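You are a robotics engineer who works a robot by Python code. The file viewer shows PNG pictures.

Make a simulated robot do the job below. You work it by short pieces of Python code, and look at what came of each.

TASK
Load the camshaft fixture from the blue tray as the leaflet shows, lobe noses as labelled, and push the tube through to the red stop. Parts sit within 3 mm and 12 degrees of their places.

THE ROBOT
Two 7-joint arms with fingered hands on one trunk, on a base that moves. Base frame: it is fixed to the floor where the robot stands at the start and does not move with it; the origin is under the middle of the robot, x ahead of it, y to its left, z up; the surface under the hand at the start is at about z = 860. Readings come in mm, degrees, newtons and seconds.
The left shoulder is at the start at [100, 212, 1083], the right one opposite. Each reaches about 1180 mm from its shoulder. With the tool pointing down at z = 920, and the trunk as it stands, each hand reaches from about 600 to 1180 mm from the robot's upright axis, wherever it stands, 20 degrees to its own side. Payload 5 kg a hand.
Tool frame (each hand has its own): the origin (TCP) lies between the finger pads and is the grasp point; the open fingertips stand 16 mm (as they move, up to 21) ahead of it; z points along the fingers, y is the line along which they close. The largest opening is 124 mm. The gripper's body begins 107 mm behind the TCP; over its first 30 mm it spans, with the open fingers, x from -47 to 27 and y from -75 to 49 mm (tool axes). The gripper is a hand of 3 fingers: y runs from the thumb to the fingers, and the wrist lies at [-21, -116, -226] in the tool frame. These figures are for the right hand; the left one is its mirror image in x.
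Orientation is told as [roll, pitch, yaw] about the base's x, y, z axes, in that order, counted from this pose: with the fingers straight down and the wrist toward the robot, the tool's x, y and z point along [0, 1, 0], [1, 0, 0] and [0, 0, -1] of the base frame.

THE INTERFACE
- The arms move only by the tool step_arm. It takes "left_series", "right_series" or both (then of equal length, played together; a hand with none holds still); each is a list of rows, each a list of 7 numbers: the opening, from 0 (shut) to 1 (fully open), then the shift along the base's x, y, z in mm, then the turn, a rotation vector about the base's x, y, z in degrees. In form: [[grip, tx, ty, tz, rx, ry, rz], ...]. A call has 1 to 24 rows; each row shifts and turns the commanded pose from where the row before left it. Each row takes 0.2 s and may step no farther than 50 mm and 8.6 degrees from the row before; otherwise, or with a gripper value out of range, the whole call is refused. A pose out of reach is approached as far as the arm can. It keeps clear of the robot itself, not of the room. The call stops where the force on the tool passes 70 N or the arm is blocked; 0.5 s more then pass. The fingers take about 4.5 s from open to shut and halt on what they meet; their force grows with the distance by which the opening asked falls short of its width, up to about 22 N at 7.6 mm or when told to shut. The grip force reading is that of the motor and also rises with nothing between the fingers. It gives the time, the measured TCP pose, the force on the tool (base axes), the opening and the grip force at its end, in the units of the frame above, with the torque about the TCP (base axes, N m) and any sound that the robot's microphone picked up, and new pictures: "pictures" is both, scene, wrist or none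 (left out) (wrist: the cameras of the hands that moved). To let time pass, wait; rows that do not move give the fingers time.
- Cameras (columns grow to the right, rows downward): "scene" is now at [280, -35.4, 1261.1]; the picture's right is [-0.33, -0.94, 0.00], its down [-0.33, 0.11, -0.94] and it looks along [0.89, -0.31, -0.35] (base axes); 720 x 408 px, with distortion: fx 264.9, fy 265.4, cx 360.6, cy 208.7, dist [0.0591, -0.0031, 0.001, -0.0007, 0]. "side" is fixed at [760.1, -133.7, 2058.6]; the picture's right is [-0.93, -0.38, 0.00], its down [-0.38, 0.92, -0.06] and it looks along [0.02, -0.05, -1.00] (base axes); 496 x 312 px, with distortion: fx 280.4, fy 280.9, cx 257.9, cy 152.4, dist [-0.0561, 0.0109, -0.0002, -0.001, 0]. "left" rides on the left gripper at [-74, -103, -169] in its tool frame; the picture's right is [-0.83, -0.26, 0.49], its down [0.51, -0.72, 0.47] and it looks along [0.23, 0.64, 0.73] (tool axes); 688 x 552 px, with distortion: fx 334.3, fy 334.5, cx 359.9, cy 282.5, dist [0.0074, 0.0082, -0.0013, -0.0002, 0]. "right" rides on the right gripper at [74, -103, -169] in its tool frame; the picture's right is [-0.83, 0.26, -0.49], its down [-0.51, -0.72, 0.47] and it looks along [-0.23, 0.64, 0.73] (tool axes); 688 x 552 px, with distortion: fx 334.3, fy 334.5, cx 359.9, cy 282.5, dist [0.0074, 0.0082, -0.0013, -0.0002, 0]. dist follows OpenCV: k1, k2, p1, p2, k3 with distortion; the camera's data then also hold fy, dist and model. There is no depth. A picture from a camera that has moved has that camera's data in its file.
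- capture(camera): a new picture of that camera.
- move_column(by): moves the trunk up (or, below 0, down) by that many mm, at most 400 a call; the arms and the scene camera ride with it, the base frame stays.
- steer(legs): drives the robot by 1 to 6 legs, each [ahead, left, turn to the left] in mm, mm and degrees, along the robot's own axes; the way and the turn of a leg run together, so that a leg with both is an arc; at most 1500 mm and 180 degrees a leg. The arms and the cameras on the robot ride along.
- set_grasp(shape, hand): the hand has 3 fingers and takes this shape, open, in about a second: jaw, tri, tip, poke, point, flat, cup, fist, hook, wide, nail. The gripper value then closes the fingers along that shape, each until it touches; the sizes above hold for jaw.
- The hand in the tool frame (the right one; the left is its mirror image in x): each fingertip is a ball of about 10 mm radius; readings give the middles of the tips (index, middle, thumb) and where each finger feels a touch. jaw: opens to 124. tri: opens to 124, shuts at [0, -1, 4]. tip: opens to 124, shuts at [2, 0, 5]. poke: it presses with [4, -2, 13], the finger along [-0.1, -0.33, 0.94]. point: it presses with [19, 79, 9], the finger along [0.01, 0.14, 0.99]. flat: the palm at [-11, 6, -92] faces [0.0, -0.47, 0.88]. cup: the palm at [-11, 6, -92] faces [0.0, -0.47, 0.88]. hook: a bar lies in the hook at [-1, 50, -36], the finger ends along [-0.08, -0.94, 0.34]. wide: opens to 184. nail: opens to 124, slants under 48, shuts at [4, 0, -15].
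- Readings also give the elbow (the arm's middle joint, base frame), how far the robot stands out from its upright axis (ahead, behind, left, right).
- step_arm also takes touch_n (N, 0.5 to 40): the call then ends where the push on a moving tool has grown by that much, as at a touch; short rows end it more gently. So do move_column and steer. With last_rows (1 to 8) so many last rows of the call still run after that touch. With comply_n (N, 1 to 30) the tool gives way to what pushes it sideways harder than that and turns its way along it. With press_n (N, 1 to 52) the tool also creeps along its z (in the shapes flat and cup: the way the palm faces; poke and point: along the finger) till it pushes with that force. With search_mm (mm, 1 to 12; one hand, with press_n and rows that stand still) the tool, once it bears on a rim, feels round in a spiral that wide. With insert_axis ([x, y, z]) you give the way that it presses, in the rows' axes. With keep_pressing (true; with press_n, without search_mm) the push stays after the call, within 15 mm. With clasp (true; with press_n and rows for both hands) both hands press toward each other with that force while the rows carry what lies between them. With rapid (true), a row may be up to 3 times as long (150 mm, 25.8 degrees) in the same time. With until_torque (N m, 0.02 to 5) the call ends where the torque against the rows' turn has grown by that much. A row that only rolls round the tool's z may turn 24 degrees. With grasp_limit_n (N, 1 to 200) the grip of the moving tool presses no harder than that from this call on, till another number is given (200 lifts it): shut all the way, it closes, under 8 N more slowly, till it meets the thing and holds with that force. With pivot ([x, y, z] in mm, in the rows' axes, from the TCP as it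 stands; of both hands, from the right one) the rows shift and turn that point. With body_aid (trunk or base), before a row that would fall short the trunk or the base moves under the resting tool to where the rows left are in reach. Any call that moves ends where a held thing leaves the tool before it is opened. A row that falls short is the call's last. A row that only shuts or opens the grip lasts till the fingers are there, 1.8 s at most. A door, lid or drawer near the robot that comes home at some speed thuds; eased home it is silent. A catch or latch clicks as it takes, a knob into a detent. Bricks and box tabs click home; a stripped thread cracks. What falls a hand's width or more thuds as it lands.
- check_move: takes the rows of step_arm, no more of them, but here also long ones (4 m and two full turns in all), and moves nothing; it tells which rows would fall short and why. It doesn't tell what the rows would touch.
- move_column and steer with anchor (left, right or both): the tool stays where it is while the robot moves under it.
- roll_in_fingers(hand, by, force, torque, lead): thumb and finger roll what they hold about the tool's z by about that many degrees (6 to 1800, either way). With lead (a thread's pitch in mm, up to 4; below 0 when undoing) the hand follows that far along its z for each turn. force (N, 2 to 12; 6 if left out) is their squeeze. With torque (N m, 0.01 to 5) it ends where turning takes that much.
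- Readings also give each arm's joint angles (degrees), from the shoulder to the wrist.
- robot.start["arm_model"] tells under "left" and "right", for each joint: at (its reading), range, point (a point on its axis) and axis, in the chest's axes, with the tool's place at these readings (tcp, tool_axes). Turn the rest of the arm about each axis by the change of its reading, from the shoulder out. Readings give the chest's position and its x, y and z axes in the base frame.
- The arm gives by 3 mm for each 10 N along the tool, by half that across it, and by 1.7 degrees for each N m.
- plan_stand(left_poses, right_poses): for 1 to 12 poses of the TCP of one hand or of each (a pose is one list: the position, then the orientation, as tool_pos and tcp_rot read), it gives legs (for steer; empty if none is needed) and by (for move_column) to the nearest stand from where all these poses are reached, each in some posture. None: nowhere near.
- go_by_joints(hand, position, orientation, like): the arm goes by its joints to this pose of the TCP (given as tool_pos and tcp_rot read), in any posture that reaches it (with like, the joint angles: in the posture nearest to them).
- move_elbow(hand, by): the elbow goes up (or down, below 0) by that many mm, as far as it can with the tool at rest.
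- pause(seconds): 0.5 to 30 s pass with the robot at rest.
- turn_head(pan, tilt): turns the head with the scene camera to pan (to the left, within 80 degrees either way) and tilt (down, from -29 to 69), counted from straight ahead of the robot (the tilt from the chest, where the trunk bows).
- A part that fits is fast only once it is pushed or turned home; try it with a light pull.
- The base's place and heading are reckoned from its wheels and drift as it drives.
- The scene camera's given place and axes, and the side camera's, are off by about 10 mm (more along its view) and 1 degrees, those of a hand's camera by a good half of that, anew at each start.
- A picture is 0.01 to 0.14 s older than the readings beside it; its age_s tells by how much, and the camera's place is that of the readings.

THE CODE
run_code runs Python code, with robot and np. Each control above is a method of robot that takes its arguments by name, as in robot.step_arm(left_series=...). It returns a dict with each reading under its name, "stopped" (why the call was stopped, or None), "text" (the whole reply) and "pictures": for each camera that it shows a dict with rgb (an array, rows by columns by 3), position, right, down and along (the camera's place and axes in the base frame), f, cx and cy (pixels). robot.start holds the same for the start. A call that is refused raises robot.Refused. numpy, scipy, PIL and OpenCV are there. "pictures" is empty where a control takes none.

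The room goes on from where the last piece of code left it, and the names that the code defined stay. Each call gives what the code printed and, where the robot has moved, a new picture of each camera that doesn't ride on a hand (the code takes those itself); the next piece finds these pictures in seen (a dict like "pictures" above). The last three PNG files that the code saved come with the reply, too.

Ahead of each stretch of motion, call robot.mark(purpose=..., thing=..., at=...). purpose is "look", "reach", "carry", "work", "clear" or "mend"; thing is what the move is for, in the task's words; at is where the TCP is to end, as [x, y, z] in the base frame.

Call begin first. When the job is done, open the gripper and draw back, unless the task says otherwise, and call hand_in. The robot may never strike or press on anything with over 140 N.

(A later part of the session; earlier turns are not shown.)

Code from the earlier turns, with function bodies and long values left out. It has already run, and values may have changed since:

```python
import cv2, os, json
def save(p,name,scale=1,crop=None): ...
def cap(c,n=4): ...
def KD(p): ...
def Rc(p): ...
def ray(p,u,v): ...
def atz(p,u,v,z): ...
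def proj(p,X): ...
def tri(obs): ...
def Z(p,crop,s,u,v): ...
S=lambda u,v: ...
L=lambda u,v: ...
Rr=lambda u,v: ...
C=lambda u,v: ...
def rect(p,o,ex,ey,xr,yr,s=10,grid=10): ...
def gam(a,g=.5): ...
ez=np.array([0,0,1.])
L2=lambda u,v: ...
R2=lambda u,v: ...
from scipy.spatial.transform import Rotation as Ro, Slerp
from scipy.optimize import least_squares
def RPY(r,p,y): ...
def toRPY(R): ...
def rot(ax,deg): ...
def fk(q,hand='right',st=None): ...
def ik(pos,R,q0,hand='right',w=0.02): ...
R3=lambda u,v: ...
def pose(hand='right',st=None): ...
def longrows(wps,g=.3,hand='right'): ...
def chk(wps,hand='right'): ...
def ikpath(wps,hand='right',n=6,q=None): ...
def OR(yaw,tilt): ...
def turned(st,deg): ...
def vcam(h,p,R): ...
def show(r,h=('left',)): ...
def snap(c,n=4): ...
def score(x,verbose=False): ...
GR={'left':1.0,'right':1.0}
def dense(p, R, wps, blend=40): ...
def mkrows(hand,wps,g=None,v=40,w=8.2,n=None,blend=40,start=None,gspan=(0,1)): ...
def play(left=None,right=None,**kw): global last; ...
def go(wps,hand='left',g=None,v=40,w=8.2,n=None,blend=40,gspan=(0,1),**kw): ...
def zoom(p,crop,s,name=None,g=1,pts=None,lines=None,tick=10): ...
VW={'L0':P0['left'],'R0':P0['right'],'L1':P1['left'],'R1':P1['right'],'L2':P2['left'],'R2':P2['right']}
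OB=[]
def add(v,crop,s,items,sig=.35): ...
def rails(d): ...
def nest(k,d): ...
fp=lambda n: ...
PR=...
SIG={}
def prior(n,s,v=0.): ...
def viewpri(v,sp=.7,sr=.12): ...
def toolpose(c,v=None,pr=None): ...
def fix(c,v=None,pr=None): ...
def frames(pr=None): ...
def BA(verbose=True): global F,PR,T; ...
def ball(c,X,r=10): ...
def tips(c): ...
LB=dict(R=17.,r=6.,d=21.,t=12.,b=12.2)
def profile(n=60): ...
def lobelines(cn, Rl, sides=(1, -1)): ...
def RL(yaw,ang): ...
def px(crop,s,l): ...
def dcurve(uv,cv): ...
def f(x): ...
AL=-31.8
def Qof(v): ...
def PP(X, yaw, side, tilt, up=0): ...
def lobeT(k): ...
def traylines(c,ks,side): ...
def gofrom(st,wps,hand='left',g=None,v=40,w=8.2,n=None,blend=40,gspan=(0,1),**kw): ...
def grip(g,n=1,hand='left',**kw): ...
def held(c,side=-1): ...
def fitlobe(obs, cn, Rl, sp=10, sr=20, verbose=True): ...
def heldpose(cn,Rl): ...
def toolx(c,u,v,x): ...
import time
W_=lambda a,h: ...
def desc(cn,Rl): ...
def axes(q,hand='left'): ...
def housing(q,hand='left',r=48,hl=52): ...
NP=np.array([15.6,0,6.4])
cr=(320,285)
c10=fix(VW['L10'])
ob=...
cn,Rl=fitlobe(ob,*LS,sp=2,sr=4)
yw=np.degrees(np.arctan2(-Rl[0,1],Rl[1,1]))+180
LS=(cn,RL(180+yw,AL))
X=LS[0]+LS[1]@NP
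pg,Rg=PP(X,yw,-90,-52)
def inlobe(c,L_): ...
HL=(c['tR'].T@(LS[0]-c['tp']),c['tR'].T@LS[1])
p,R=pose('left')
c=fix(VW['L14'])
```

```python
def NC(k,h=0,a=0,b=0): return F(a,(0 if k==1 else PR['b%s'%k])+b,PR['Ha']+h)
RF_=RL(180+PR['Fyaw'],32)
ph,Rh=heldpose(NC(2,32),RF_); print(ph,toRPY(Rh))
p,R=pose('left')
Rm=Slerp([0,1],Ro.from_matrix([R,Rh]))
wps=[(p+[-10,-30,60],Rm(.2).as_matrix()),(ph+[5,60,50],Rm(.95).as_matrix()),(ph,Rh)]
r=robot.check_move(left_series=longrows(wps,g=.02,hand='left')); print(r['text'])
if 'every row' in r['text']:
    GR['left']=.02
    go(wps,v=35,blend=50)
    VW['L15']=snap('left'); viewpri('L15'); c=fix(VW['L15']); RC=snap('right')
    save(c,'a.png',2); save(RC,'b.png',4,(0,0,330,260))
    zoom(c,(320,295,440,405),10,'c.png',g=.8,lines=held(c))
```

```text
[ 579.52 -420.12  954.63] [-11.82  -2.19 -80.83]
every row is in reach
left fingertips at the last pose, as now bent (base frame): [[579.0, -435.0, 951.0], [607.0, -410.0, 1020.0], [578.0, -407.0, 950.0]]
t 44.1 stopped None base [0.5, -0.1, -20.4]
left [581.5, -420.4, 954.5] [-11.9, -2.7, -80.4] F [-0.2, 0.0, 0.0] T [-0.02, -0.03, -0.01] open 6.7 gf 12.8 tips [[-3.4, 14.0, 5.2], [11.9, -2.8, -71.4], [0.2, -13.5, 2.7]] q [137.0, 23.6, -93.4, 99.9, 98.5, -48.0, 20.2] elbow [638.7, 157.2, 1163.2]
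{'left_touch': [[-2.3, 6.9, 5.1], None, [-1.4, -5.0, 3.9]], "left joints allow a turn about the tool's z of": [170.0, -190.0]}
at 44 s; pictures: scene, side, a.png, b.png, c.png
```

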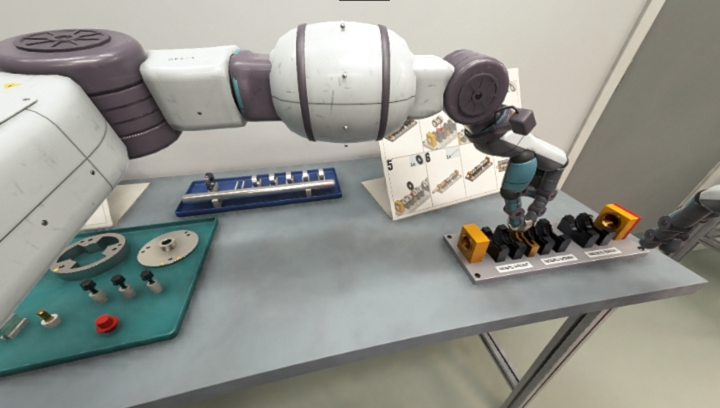

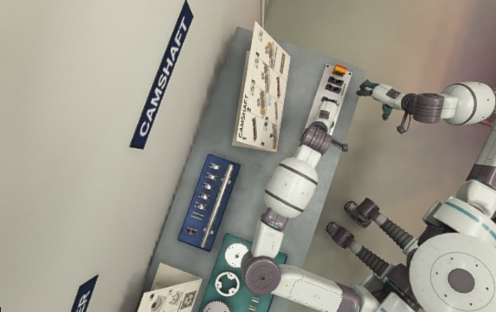

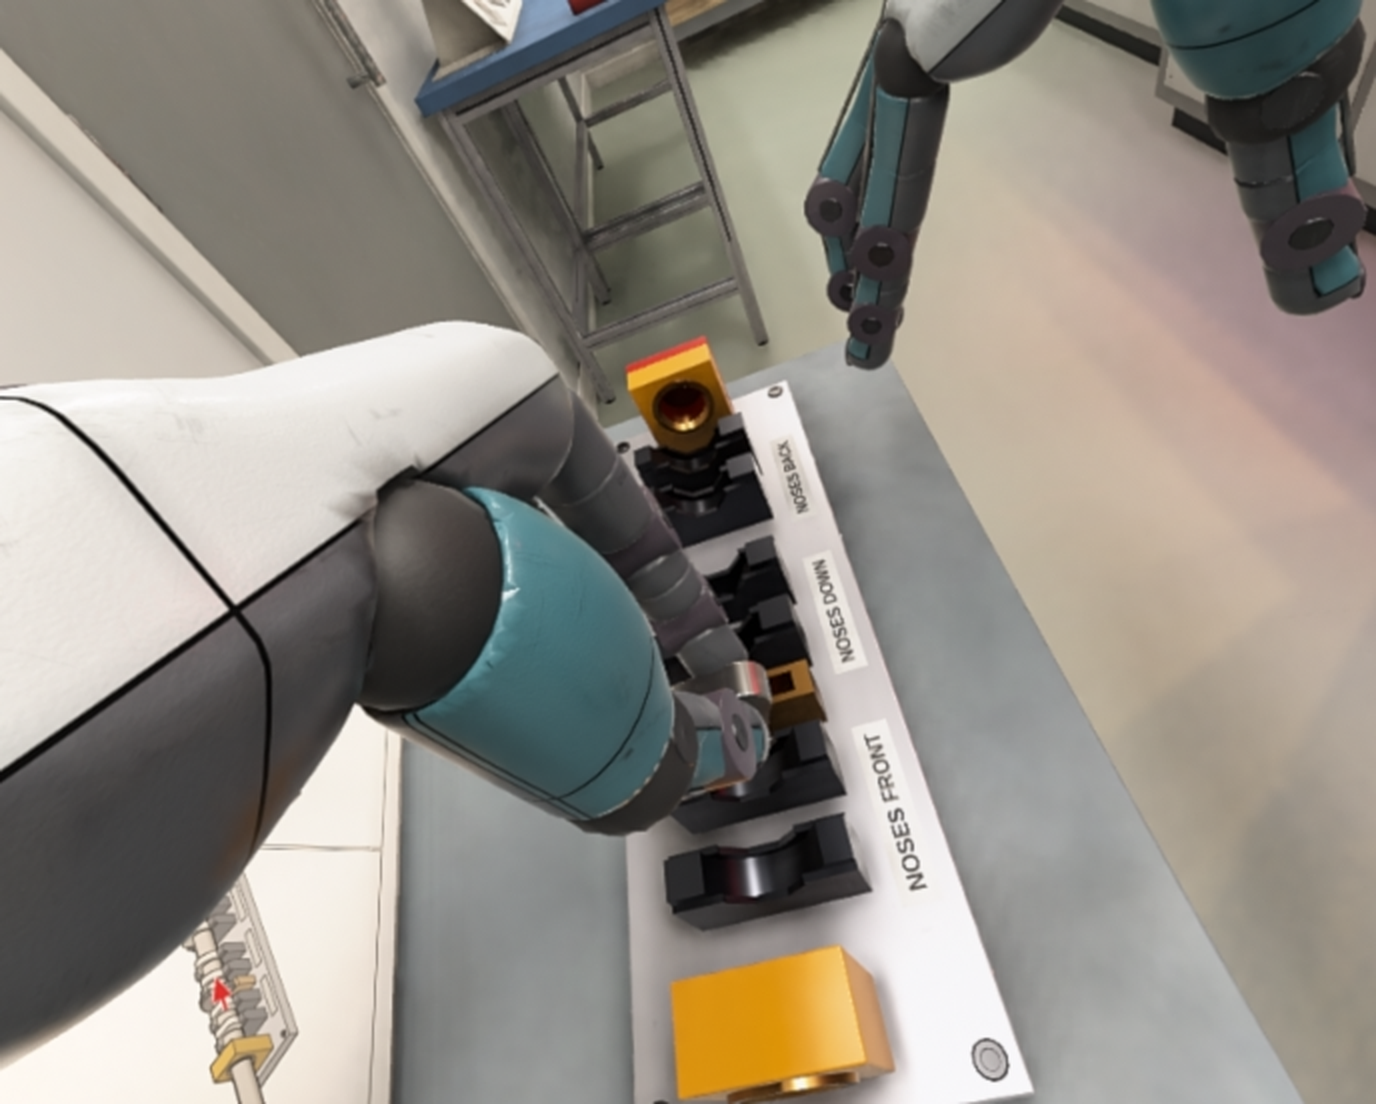

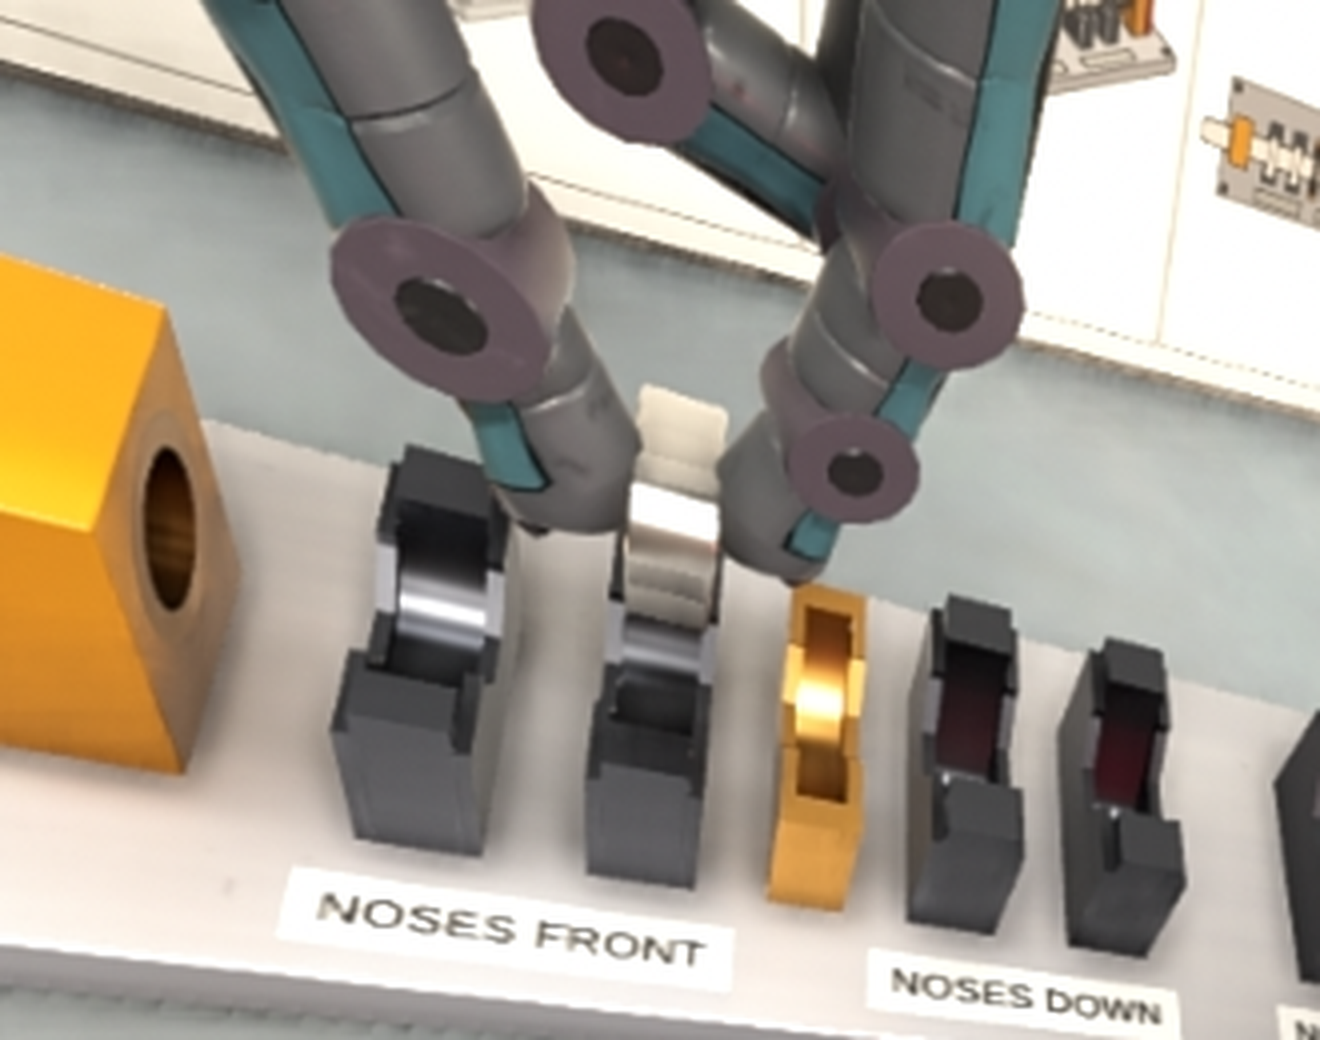

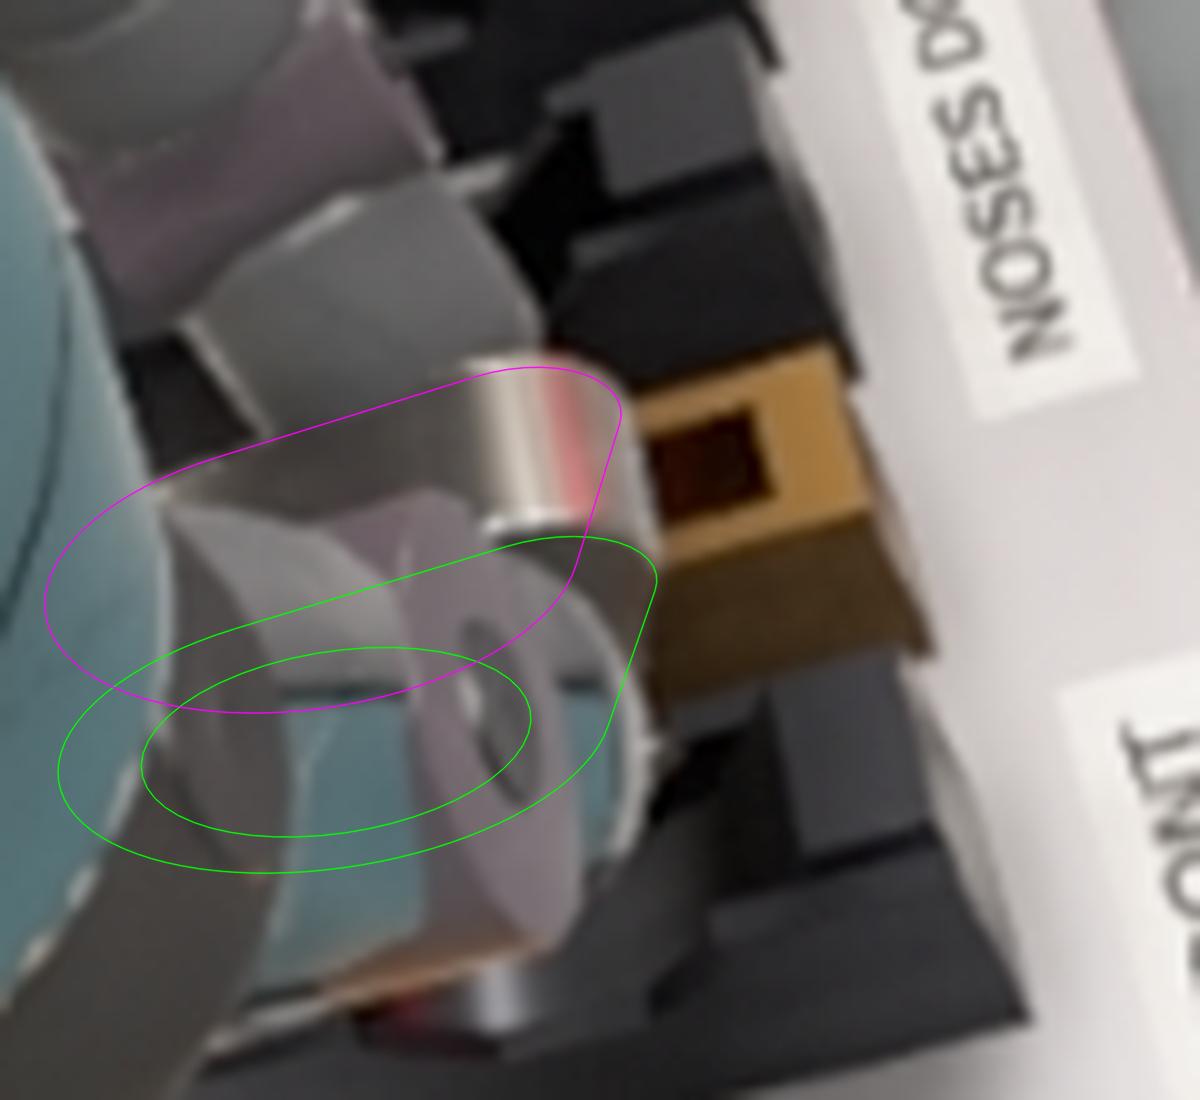

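```python
add('L15',(320,295),10,nest('g',{'-A,-Wg,Hn':(828,340),'-A,Wg,Hn':(870,507),'-A,Wg,0':(937,657),'-ag,-wg,Hn':(757,403),'-ag,wg,Hn':(778,496)})+nest(2,{'-A,W,0':(1033,1022),'-A,w,H':(932,822),'-af,w,H':(804,862)})+nest(3,{'-A,w,H':(768,155),'-ad,w,H':(612,198),'-A,W,0':(863,382)}),.45)
add('L15',(0,0),2,[('F(-ha,hl,0)',(990,1059)),('F(-ha,hr,0)',(775,391)),('F(ha,hr,0)',(623,447)),('F(-G,g2,Hg)',(839,947)),('F(G,g2,Hg)',(671,982)),('F(G,g1,Hg)',(682,1098)),('F(-G,g1,Hg)',(864,1063)),('F(-G,g1,0)',(895,1071)),('F(-A,W,0)',(872,891)),('F(A,W,0)',(702,928))],.8)
BA()
def nestlines(k):
    b=0 if k==1 else PR['b%s'%k]; P_=PR; out=[]
    if k=='g':
        for w_,a_ in((P_['Wg'],P_['A']),(P_['wg'],P_['ag'])): out.append(np.array([F(s*a_,b+t*w_,P_['Hn']) for s,t in((1,1),(1,-1),(-1,-1),(-1,1),(1,1))]))
    else:
        ab,af={1:('ab','af'),2:('ab','af'),3:('ad','ad'),4:('ad','ad'),5:('af','ab'),6:('af','ab')}[k]
        for a0,a1 in((P_[ab],P_['A']),(-P_[af],-P_['A'])): out.append(np.array([F(a,b+t*P_['w'],P_['H']) for a,t in((a0,1),(a0,-1),(a1,-1),(a1,1),(a0,1))]))
        for t in(1,-1): out.append(np.array([F(a,b+t*P_['w'],h) for a,h in((P_[ab],P_['Hc']),(P_['c1'],P_['Hc']),(P_['c2'],P_['Hl']),(-P_['c2'],P_['Hl']),(-P_['c1'],P_['Hc']),(-P_[af],P_['Hc']))]))
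    return [(l,(255,0,0)) for l in out]
def rcam(n=4):
    r=snap('right',n); o=fix(VW[RV],RV); o['rgb']=r['rgb']; return o
RV='R2'
c=fix(VW['L15'],'L15'); rc=rcam()
def around(c,X,w,h):
    u,v=proj(c,X)[0].astype(int); H_,W_=c['rgb'].shape[:2]; u=int(np.clip(u,w,W_-w)); v=int(np.clip(v,h,H_-h)); return (u-w,v-h,u+w,v+h)
cr=around(rc,NC(2,15),30,60); print(cr)
save(np.hstack([zoom(rc,cr,11,g=.8),zoom(rc,cr,11,g=.8,lines=nestlines(2)+held(c))]),'a.png')
zoom(c,(320,300,470,480),7,'b.png',g=.55,lines=nestlines(2)+nestlines(1)+nestlines('g'))
```

```text
cost 109.1252192914466 561
Tx 928.08±0.6, Ty 143.93±0.9, Tz 871.41±1.4, Tyaw 2.48±0.2, Lr 23.94±0.1, pit 43.93±0.1, wr 8.09±0.1, Fx 585.75±0.7, Fy -386.15±0.8, Fz 873.69±1.6, Fyaw 2.44±0.1, A 30.76±0.1, w 6.35±0.1, W 8.86±0.1, H 32.98±0.2, Hc 28.20±0.2, ab 17.76±0.2, af 21.03±0.2, ad 17.56±0.2, c1 11.31±0.3, c2 5.29±0.8, Hl 17.81±0.8, b2 -33.73±0.2, bg -62.20±0.3, b3 -90.55±0.3, b4 -124.50±0.5, b5 -181.15±0.7, b6 -215.29±0.8, G 23.58±0.1, g1 56.60±0.3, g2 32.18±0.1, Hg 52.55±0.3, Ha 31.42±0.3, Wg 6.94±0.1, wg 4.22±0.1, Hn 26.43±0.2, ag 24.19±0.2, be -247.73±1.0, ha 50.94±0.3, hl 57.97±0.3, hr -273.21±1.2, pax 800.76±1.5, pay -307.34±0.9, paz 971.07±2.1, pbx 765.29±1.3, pby -278.97±0.8, pbz 923.42±2.3, pcx 828.97±1.7, pcy -339.78±1.0, pcz 1004.77±2.0, pdx 818.02±1.4, pdy -234.21±0.7, pdz 1029.29±1.8, left0 4.83±0.7, left1 3.29±1.0, left2 5.66±1.0, left3 0.52±0.2, left4 -0.01±0.2, left5 0.06±0.1, right0 0.55±1.0, right1 1.29±1.1, right2 5.17±1.1, right3 -0.06±0.1, right4 -0.16±0.1, right5 0.04±0.1, base0 1.72±1.5, base1 -0.29±1.8, base2 -0.51±0.1
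L0 [-0.1  -0.15  0.19 -0.02  0.01 -0.08]
R0 [ 0.14  0.14 -0.02 -0.01 -0.01  0.05]
L1 [ 1.01  0.29  0.67  0.02 -0.04 -0.02]
R1 [ 0.86 -0.81  0.09  0.08 -0.02  0.03]
L2 [ 0.33  0.05 -0.35  0.02  0.01  0.06]
R2 [-0.27  0.3  -0.2  -0.07  0.04 -0.08]
L3 [-0.89  0.09 -0.32 -0.01  0.03 -0.03]
L4 [ 0.3   0.01  0.44  0.01 -0.01 -0.01]
L5 [-0. -0.  0. -0.  0. -0.]
Traceback (most recent call last):
  File "code41", line 4, in <module>
    BA()
    ~~^^
  File "code17", line 92, in BA
    for v in VW: print(v,np.array([PR['%s_%d'%(v,i)] for i in range(6)]))
                                   ~~^^^^^^^^^^^^^^^
KeyError: 'L6_0'
at 44 s; pictures: none, as the robot has not moved
```

```python
OLD={}
def prune():
    for v in list(VW):
        if not any(o[0]==v for o in OB):
            OLD[v]=VW.pop(v)
            for i in range(6): PR.pop('%s_%d'%(v,i),None); SIG.pop('%s_%d'%(v,i),None)
prune()
def nestlines(k):
    b=0 if k==1 else PR['b%s'%k]; P_=PR; out=[]
    if k=='g':
        for w_,a_ in((P_['Wg'],P_['A']),(P_['wg'],P_['ag'])): out.append(np.array([F(s*a_,b+t*w_,P_['Hn']) for s,t in((1,1),(1,-1),(-1,-1),(-1,1),(1,1))]))
    else:
        ab,af={1:('ab','af'),2:('ab','af'),3:('ad','ad'),4:('ad','ad'),5:('af','ab'),6:('af','ab')}[k]
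        for a0,a1 in((P_[ab],P_['A']),(-P_[af],-P_['A'])): out.append(np.array([F(a,b+t*P_['w'],P_['H']) for a,t in((a0,1),(a0,-1),(a1,-1),(a1,1),(a0,1))]))
        for t in(1,-1): out.append(np.array([F(a,b+t*P_['w'],h) for a,h in((P_[ab],P_['Hc']),(P_['c1'],P_['Hc']),(P_['c2'],P_['Hl']),(-P_['c2'],P_['Hl']),(-P_['c1'],P_['Hc']),(-P_[af],P_['Hc']))]))
    return [(l,(255,0,0)) for l in out]
def rcam(n=4):
    r=snap('right',n); o=fix(VW[RV],RV); o['rgb']=r['rgb']; return o
RV='R2'
c=fix(VW['L15'],'L15'); rc=rcam()
def around(c,X,w,h):
    u,v=proj(c,X)[0].astype(int); H_,W_=c['rgb'].shape[:2]; u=int(np.clip(u,w,W_-w)); v=int(np.clip(v,h,H_-h)); return (u-w,v-h,u+w,v+h)
cr=around(rc,NC(2,12),30,55); print(cr)
save(np.hstack([zoom(rc,cr,11,g=.8),zoom(rc,cr,11,g=.8,lines=nestlines(2)+held(c))]),'a.png')
zoom(c,(320,300,470,480),7,'b.png',g=.55,lines=nestlines(2)+nestlines(1)+nestlines('g'))
```

```text
(134, 93, 194, 203)
at 44 s; pictures: a.png, b.png
```

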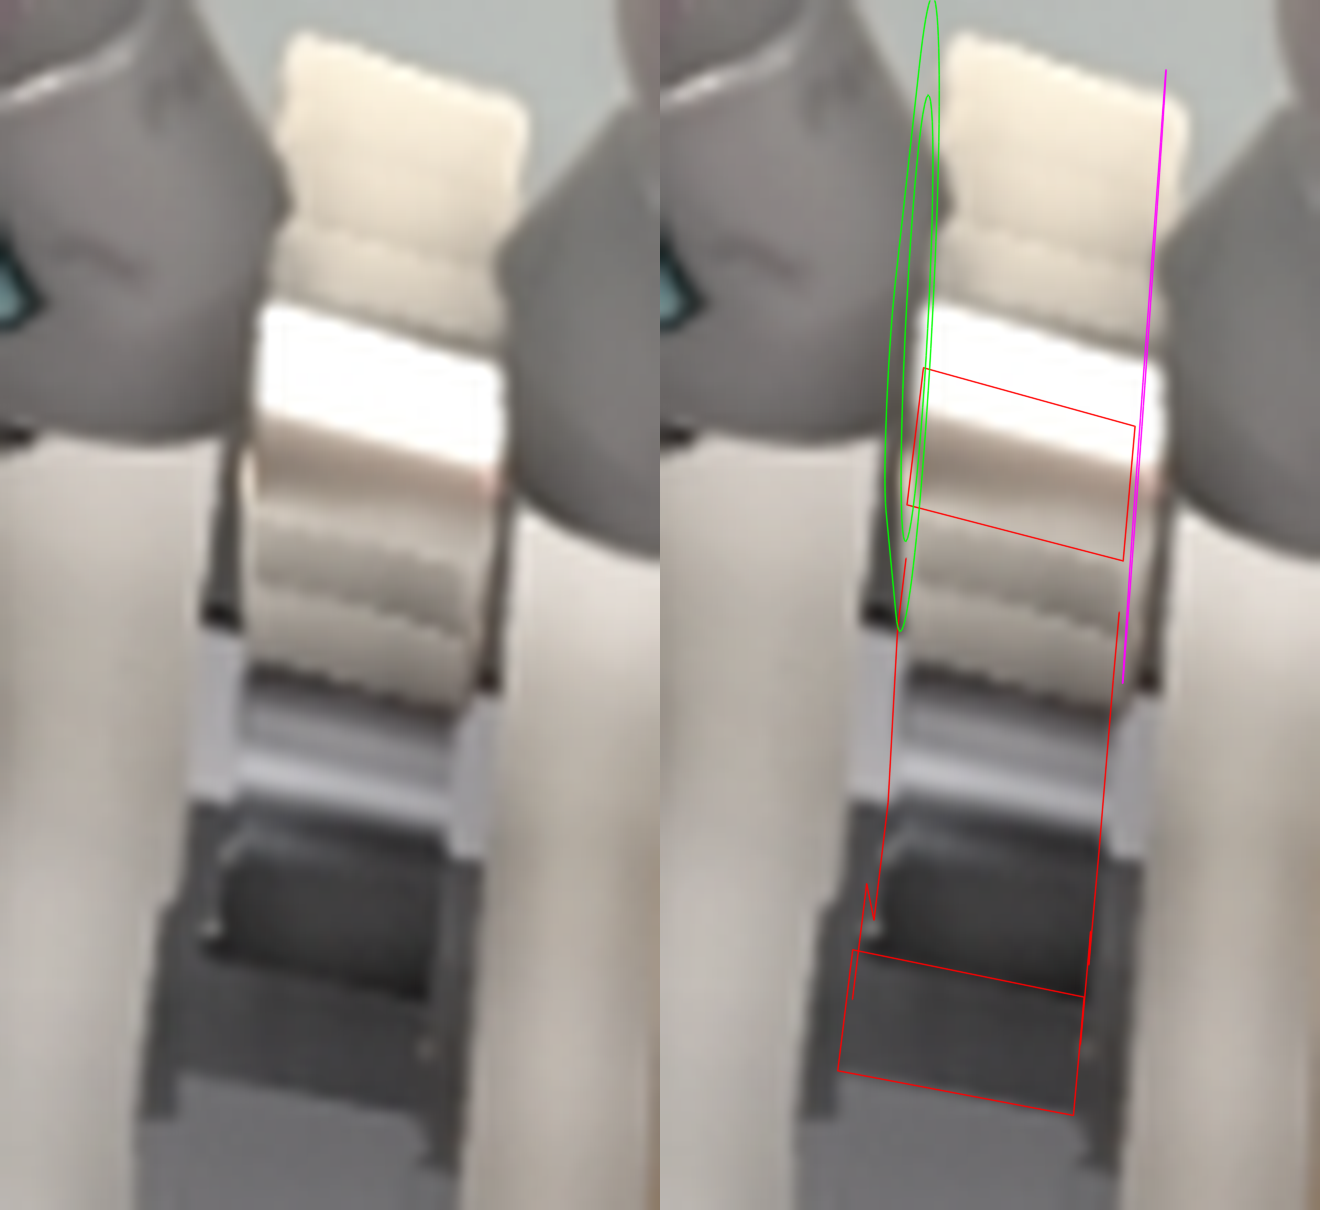

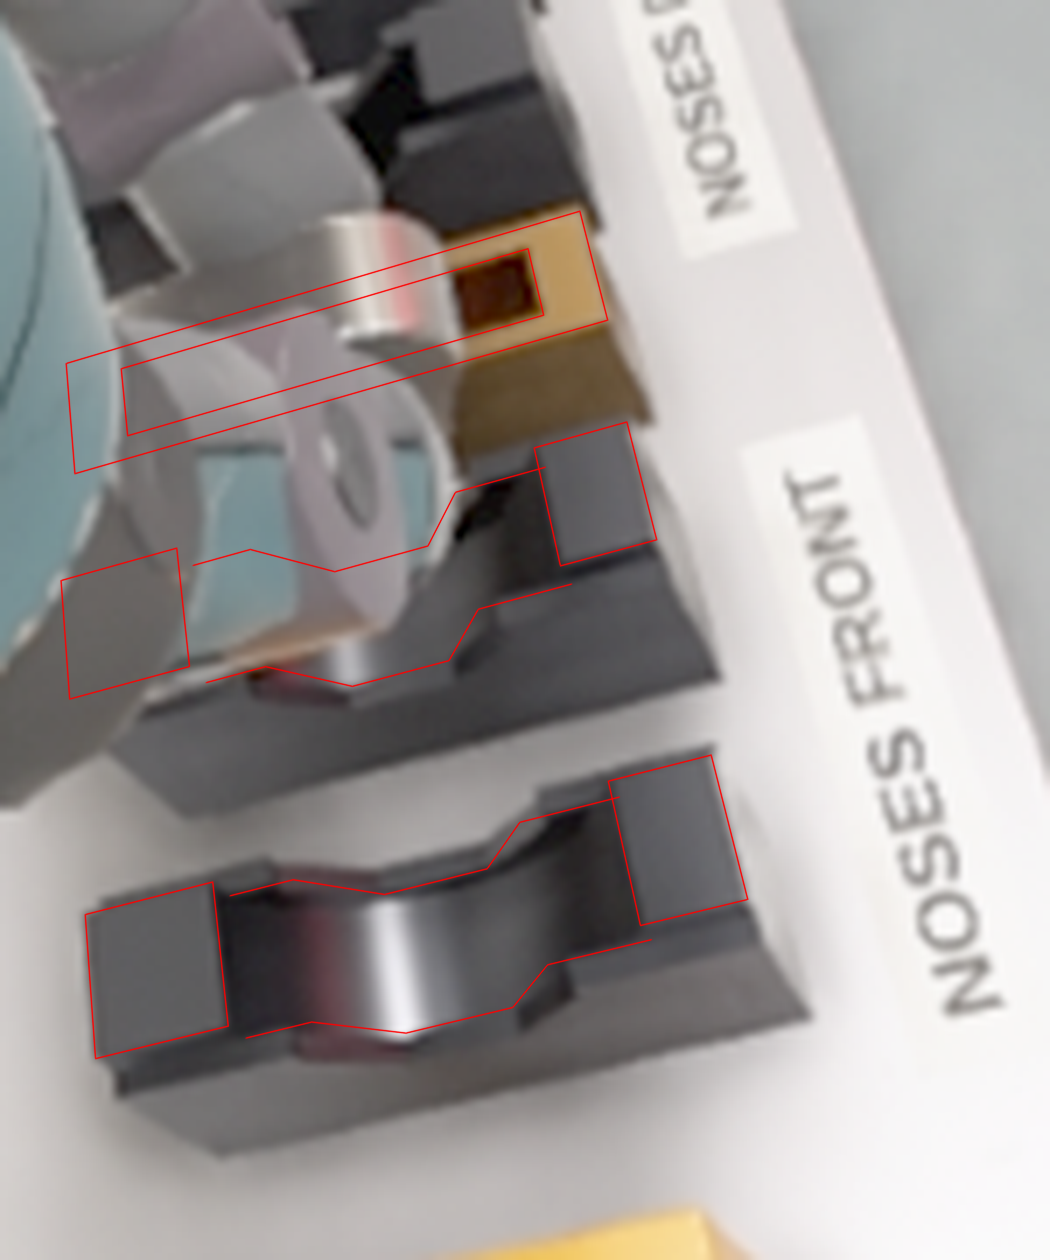

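```python
def fitlobe(obs,cn,Rl,sp=10,sr=20,verbose=True,shape=None):
    t=np.linspace(0,2*np.pi,60); br=np.c_[LB['b']*np.cos(t),LB['b']*np.sin(t)]
    pf,th_=shape or (profile(),LB['t'])
    def f(x):
        Rr2=Rl@Ro.from_rotvec(np.radians(x[3:])).as_matrix(); out=[]
        G_=lambda q,s:cn+x[:3]+np.c_[q[:,0],np.full(len(q),s*th_/2),q[:,1]]@Rr2.T
        for c,kind,s,uv in obs:
            if kind=='h':
                q=proj(c,np.r_[G_(pf,1),G_(pf,-1)]); i=cv2.convexHull(q.astype(np.float32),returnPoints=False)[:,0]; cv=q[np.r_[i,i[0]]]
            else: cv=proj(c,G_(pf if kind=='o' else br,s))
            out.append(dcurve(uv,cv)/.4)
        return np.r_[np.concatenate(out),x[:3]/sp,x[3:]/sr]
    s=least_squares(f,np.zeros(6),loss='soft_l1',f_scale=2)
    if verbose: print('d',s.x,'sd',np.sqrt(np.diag(np.linalg.pinv(s.jac.T@s.jac))),'res px',np.abs(s.fun[:-6]).mean()*.4)
    return cn+s.x[:3],Rl@Ro.from_rotvec(np.radians(s.x[3:])).as_matrix()
ob=[(rc,'h',0,px(cr,11,[(287,60),(278,130),(258,320),(240,480),(243,620),(527,125),(519,210),(503,400),(492,560),(474,680),(410,62),(355,688)])),
(c,'h',0,px((320,295),10,[(160,490),(240,458),(330,418),(430,375),(520,353),(590,365),(628,400),(648,480),(661,555),(650,650)])),(c,'o',-1,px((320,295),10,[(490,530),(550,525),(620,535)]))]
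cn,Rl=fitlobe(ob,c['tp']+c['tR']@HL[0],c['tR']@HL[1],sp=1.5,sr=2); desc(cn,Rl)
def rel(cn,k): return rot(ez,PR['Fyaw']).T@(cn-NC(k))
print(rel(cn,2),PR['Fyaw'])
HL=(c['tR'].T@(cn-c['tp']),c['tR'].T@Rl); print(HL)
save(np.hstack([zoom(rc,cr,8,g=.8,lines=nestlines(2)+held(c)),zoom(c,(320,295,440,405),8,g=.8,lines=held(c))]),'a.png')
```

```text
d [-1.23 -0.75 -1.05 -1.3  -3.79  0.77] sd [0.19 0.15 0.19 0.38 0.84 0.45] res px 0.3026849713942176
centre [ 587.78 -421.45  935.75] yaw -177.2 lean -1.1 nose 35.8 lowest 918.0
[ 0.53 -1.63 30.63] 2.4375177818047145
(array([ 9.7 ,  0.98, 16.49]), array([[-0.91, -0.1 ,  0.4 ],
       [-0.06,  0.99,  0.12],
       [-0.41,  0.09, -0.91]]))
at 44 s; pictures: a.png
```

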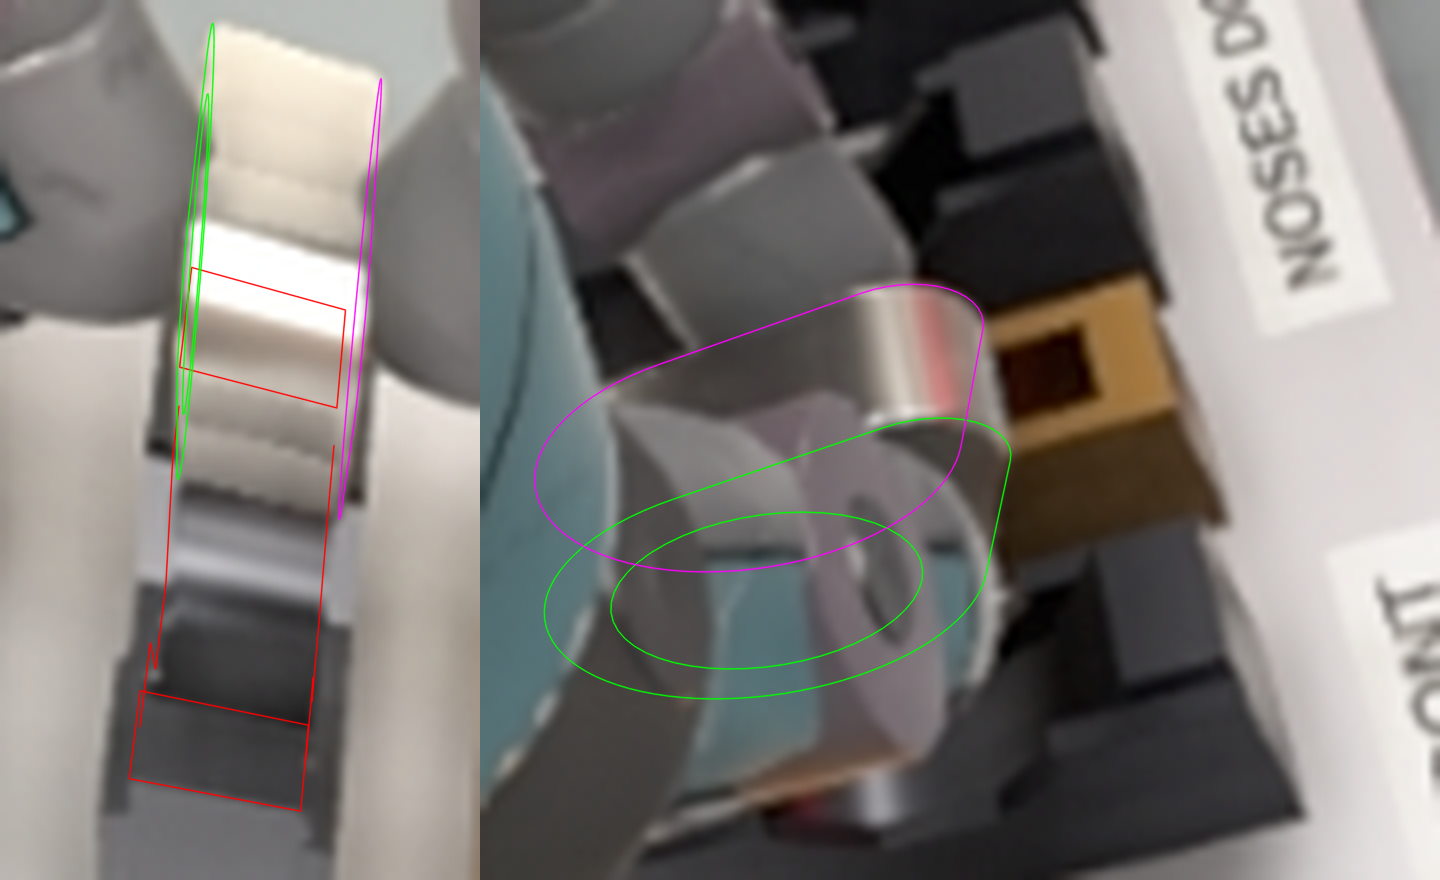

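```python
RF_=RL(180+PR['Fyaw'],33)
gofrom((c['tp'],c['tR']),[heldpose(NC(2,12),RF_)],v=7,touch_n=4)
rc=rcam(); cr=around(rc,NC(2,8),28,45); print(cr)
save(np.hstack([zoom(rc,cr,12,g=.8),zoom(rc,cr,12,g=.8,lines=nestlines(2)+lobelines(NC(2,12),RF_))]),'a.png')
p,R=pose('left'); print(rel(p+R@HL[0],2)); desc(p+R@HL[0],R@HL[1])
```

```text
t 45.7 stopped None base [0.5, -0.2, -20.4]
left [580.1, -417.6, 934.4] [-9.1, -4.1, -81.1] F [0.4, 0.3, 0.5] T [-0.02, -0.01, 0.01] open 7.0 gf 13.2 tips [[-2.7, 13.0, 5.4], [11.9, -2.8, -71.4], [0.2, -13.5, 2.7]] q [136.4, 24.2, -94.8, 102.2, 93.4, -45.8, 21.8] elbow [638.6, 159.5, 1160.0]
{'left_touch': [[-2.5, 6.5, 5.0], None, [-1.0, -4.7, 4.2]], "left joints allow a turn about the tool's z of": [170.0, -190.0]}
(136, 107, 192, 197)
[ 0.19  1.09 11.58]
centre [ 587.33 -418.74  916.7 ] yaw -177.8 lean 0.1 nose 32.9 lowest 899.1
at 46 s; pictures: scene, side, a.png
```

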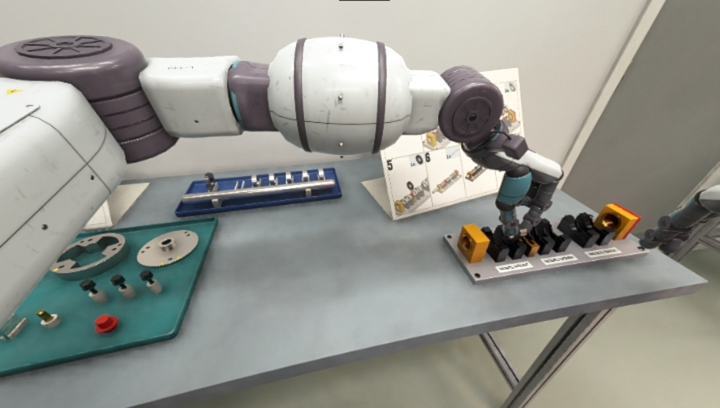

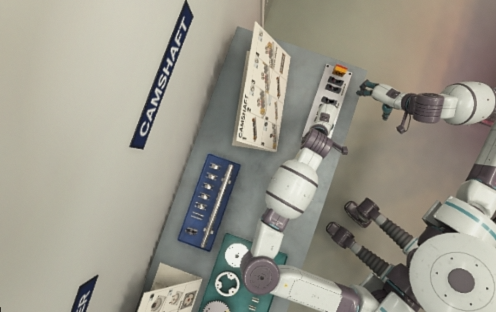

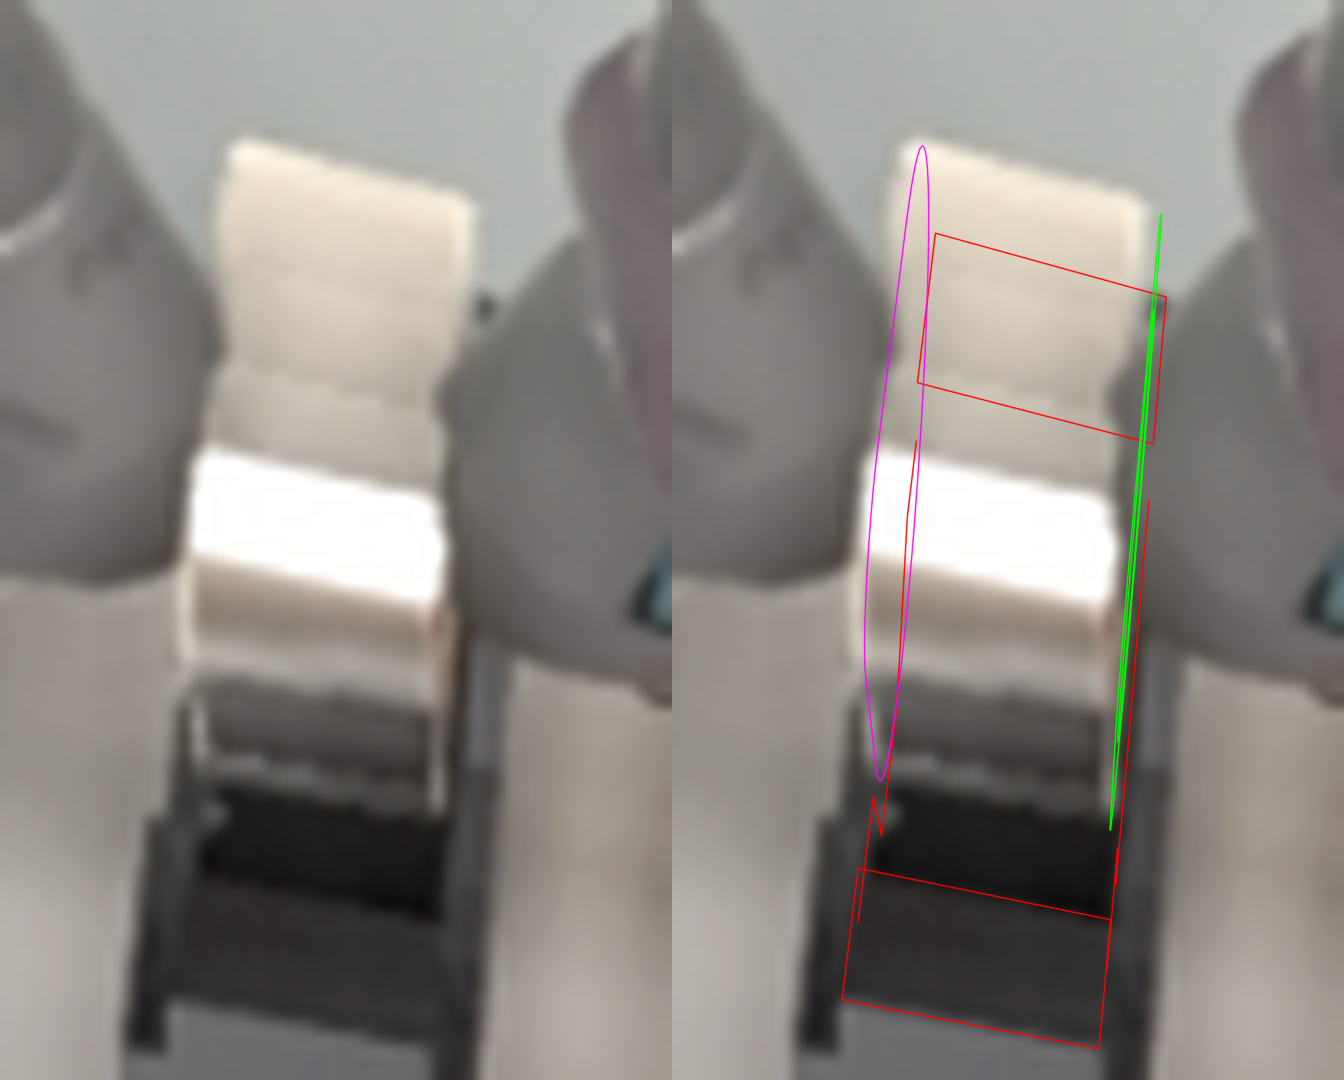

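```python
RFz=rot(ez,PR['Fyaw'])
def nudge(steps,v=3,g=None,**kw):
    p,R=pose('left'); return go([(p+RFz@np.array(s,float),R) for s in steps],v=v,g=g,blend=.5,**kw)
def rview(k,h,Rl,name='a.png',w=30,hh=45,s=11):
    global rc,cr
    rc=rcam(); cr=around(rc,NC(k,max(h,0)*.7),w,hh)
    save(np.hstack([zoom(rc,cr,s,g=.8),zoom(rc,cr,s,g=.8,lines=nestlines(k)+lobelines(NC(k,h),Rl))]),name); print(cr)
    p,R=pose('left'); print('by readings',rel(p+R@HL[0],k))
nudge([(0,-.5,-2),(0,-.5,-13)],v=2,touch_n=4)
rview(2,0,RF_)
```

```text
t 47.7 stopped None base [0.6, -0.2, -20.4]
left [579.3, -419.4, 923.8] [-9.1, -4.1, -81.1] F [0.2, 0.2, -1.0] T [0.01, 0.04, -0.01] open 7.1 gf 13.1 tips [[-2.7, 14.4, 5.1], [11.9, -2.8, -71.4], [-1.4, -13.1, 4.8]] q [136.7, 24.1, -95.8, 102.5, 93.0, -44.9, 22.2] elbow [638.3, 162.1, 1156.4]
{'left_touch': [[-2.4, 6.8, 4.9], None, [-1.5, -4.9, 4.8]], "left joints allow a turn about the tool's z of": [170.0, -190.0]}
(133, 115, 193, 205)
by readings [-0.68 -0.67  0.98]
at 48 s; pictures: scene, side, a.png
```

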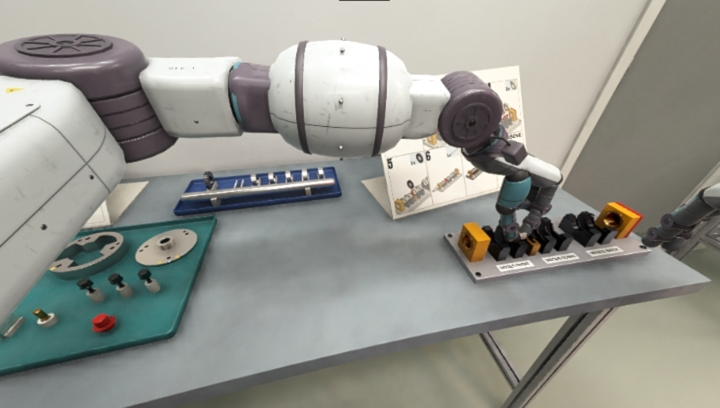

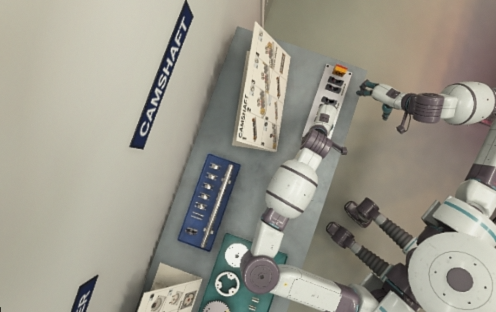

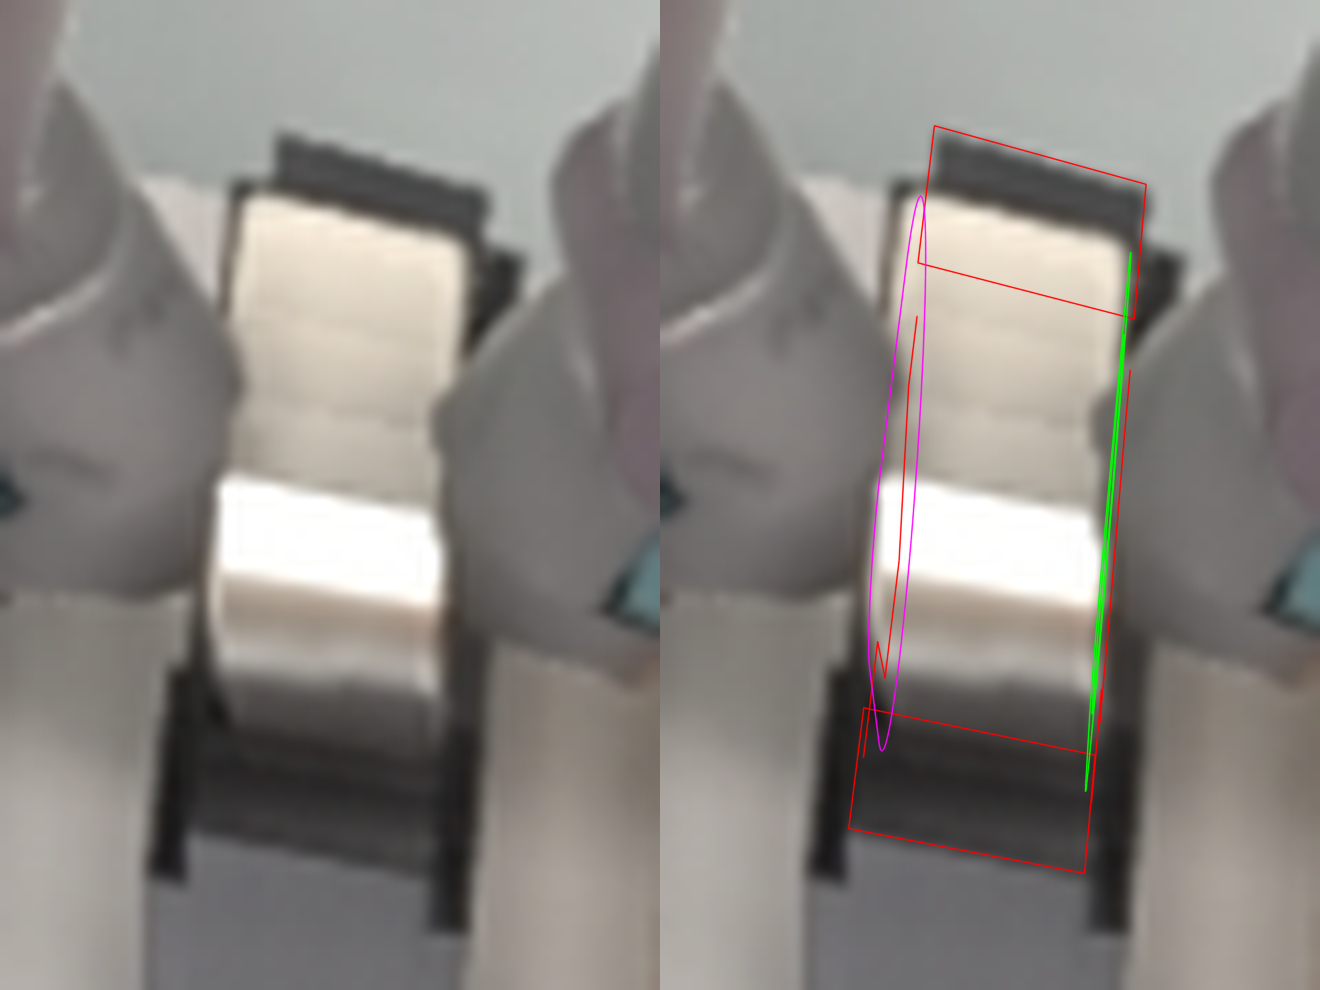

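```python
nudge([(0,0,-2.5)],v=1.5,touch_n=3)
p,R=pose('left'); print('seat by readings',rel(p+R@HL[0],2))
robot.mark(purpose='clear',thing='lobe in the second NOSES FRONT nest',at=list(p+[0,0,50]))
grip(.125,1)
rview(2,0,RL(180+PR['Fyaw'],30),w=55,s=6)
```

```text
t 49.0 stopped stopped in row 4 (left hand): the force on the tool changed by as much as was asked; the commanded pose now lies on the row's line, as far along as the tool got base [0.6, -0.1, -20.4]
left [579.5, -417.5, 924.0] [-9.1, -4.1, -81.1] F [-1.1, 0.5, 1.4] T [-0.02, 0.01, 0.02] open 7.2 gf 13.9 tips [[-2.7, 14.4, 5.1], [11.9, -2.8, -71.4], [-0.2, -14.1, 3.4]] q [136.6, 24.1, -95.7, 102.5, 92.9, -44.9, 22.2] elbow [638.3, 163.0, 1155.5]
{'left_touch': [[-2.1, 7.2, 5.2], None, [-1.3, -5.0, 4.2]], "left joints allow a turn about the tool's z of": [170.0, -190.0], 'stopped in row 4 (left hand)': "the force on the tool changed by as much as was asked; the commanded pose now lies on the row's line, as far along as the tool got"}
seat by readings [-0.4   1.22  1.18]
t 50.5 stopped None base [0.5, -0.1, -20.4]
left [579.7, -417.6, 923.8] [-9.1, -4.1, -81.1] F [0.8, 0.3, 0.2] T [0.0, -0.02, 0.02] open 15.4 gf 0.1 tips [[-1.2, 17.6, 4.5], [12.7, -5.7, -61.9], [0.3, -19.1, 3.2]] q [136.6, 24.1, -95.8, 102.5, 92.9, -44.8, 22.3] elbow [638.3, 163.0, 1155.5]
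{'left_mean force': [-0.01, 0.05, 0.36], 'right_mean force': [0.09, -0.27, -0.23], "left joints allow a turn about the tool's z of": [170.0, -190.0]}
(108, 115, 218, 205)
by readings [-0.21  1.11  0.98]
at 50 s; pictures: scene, side, a.png
```

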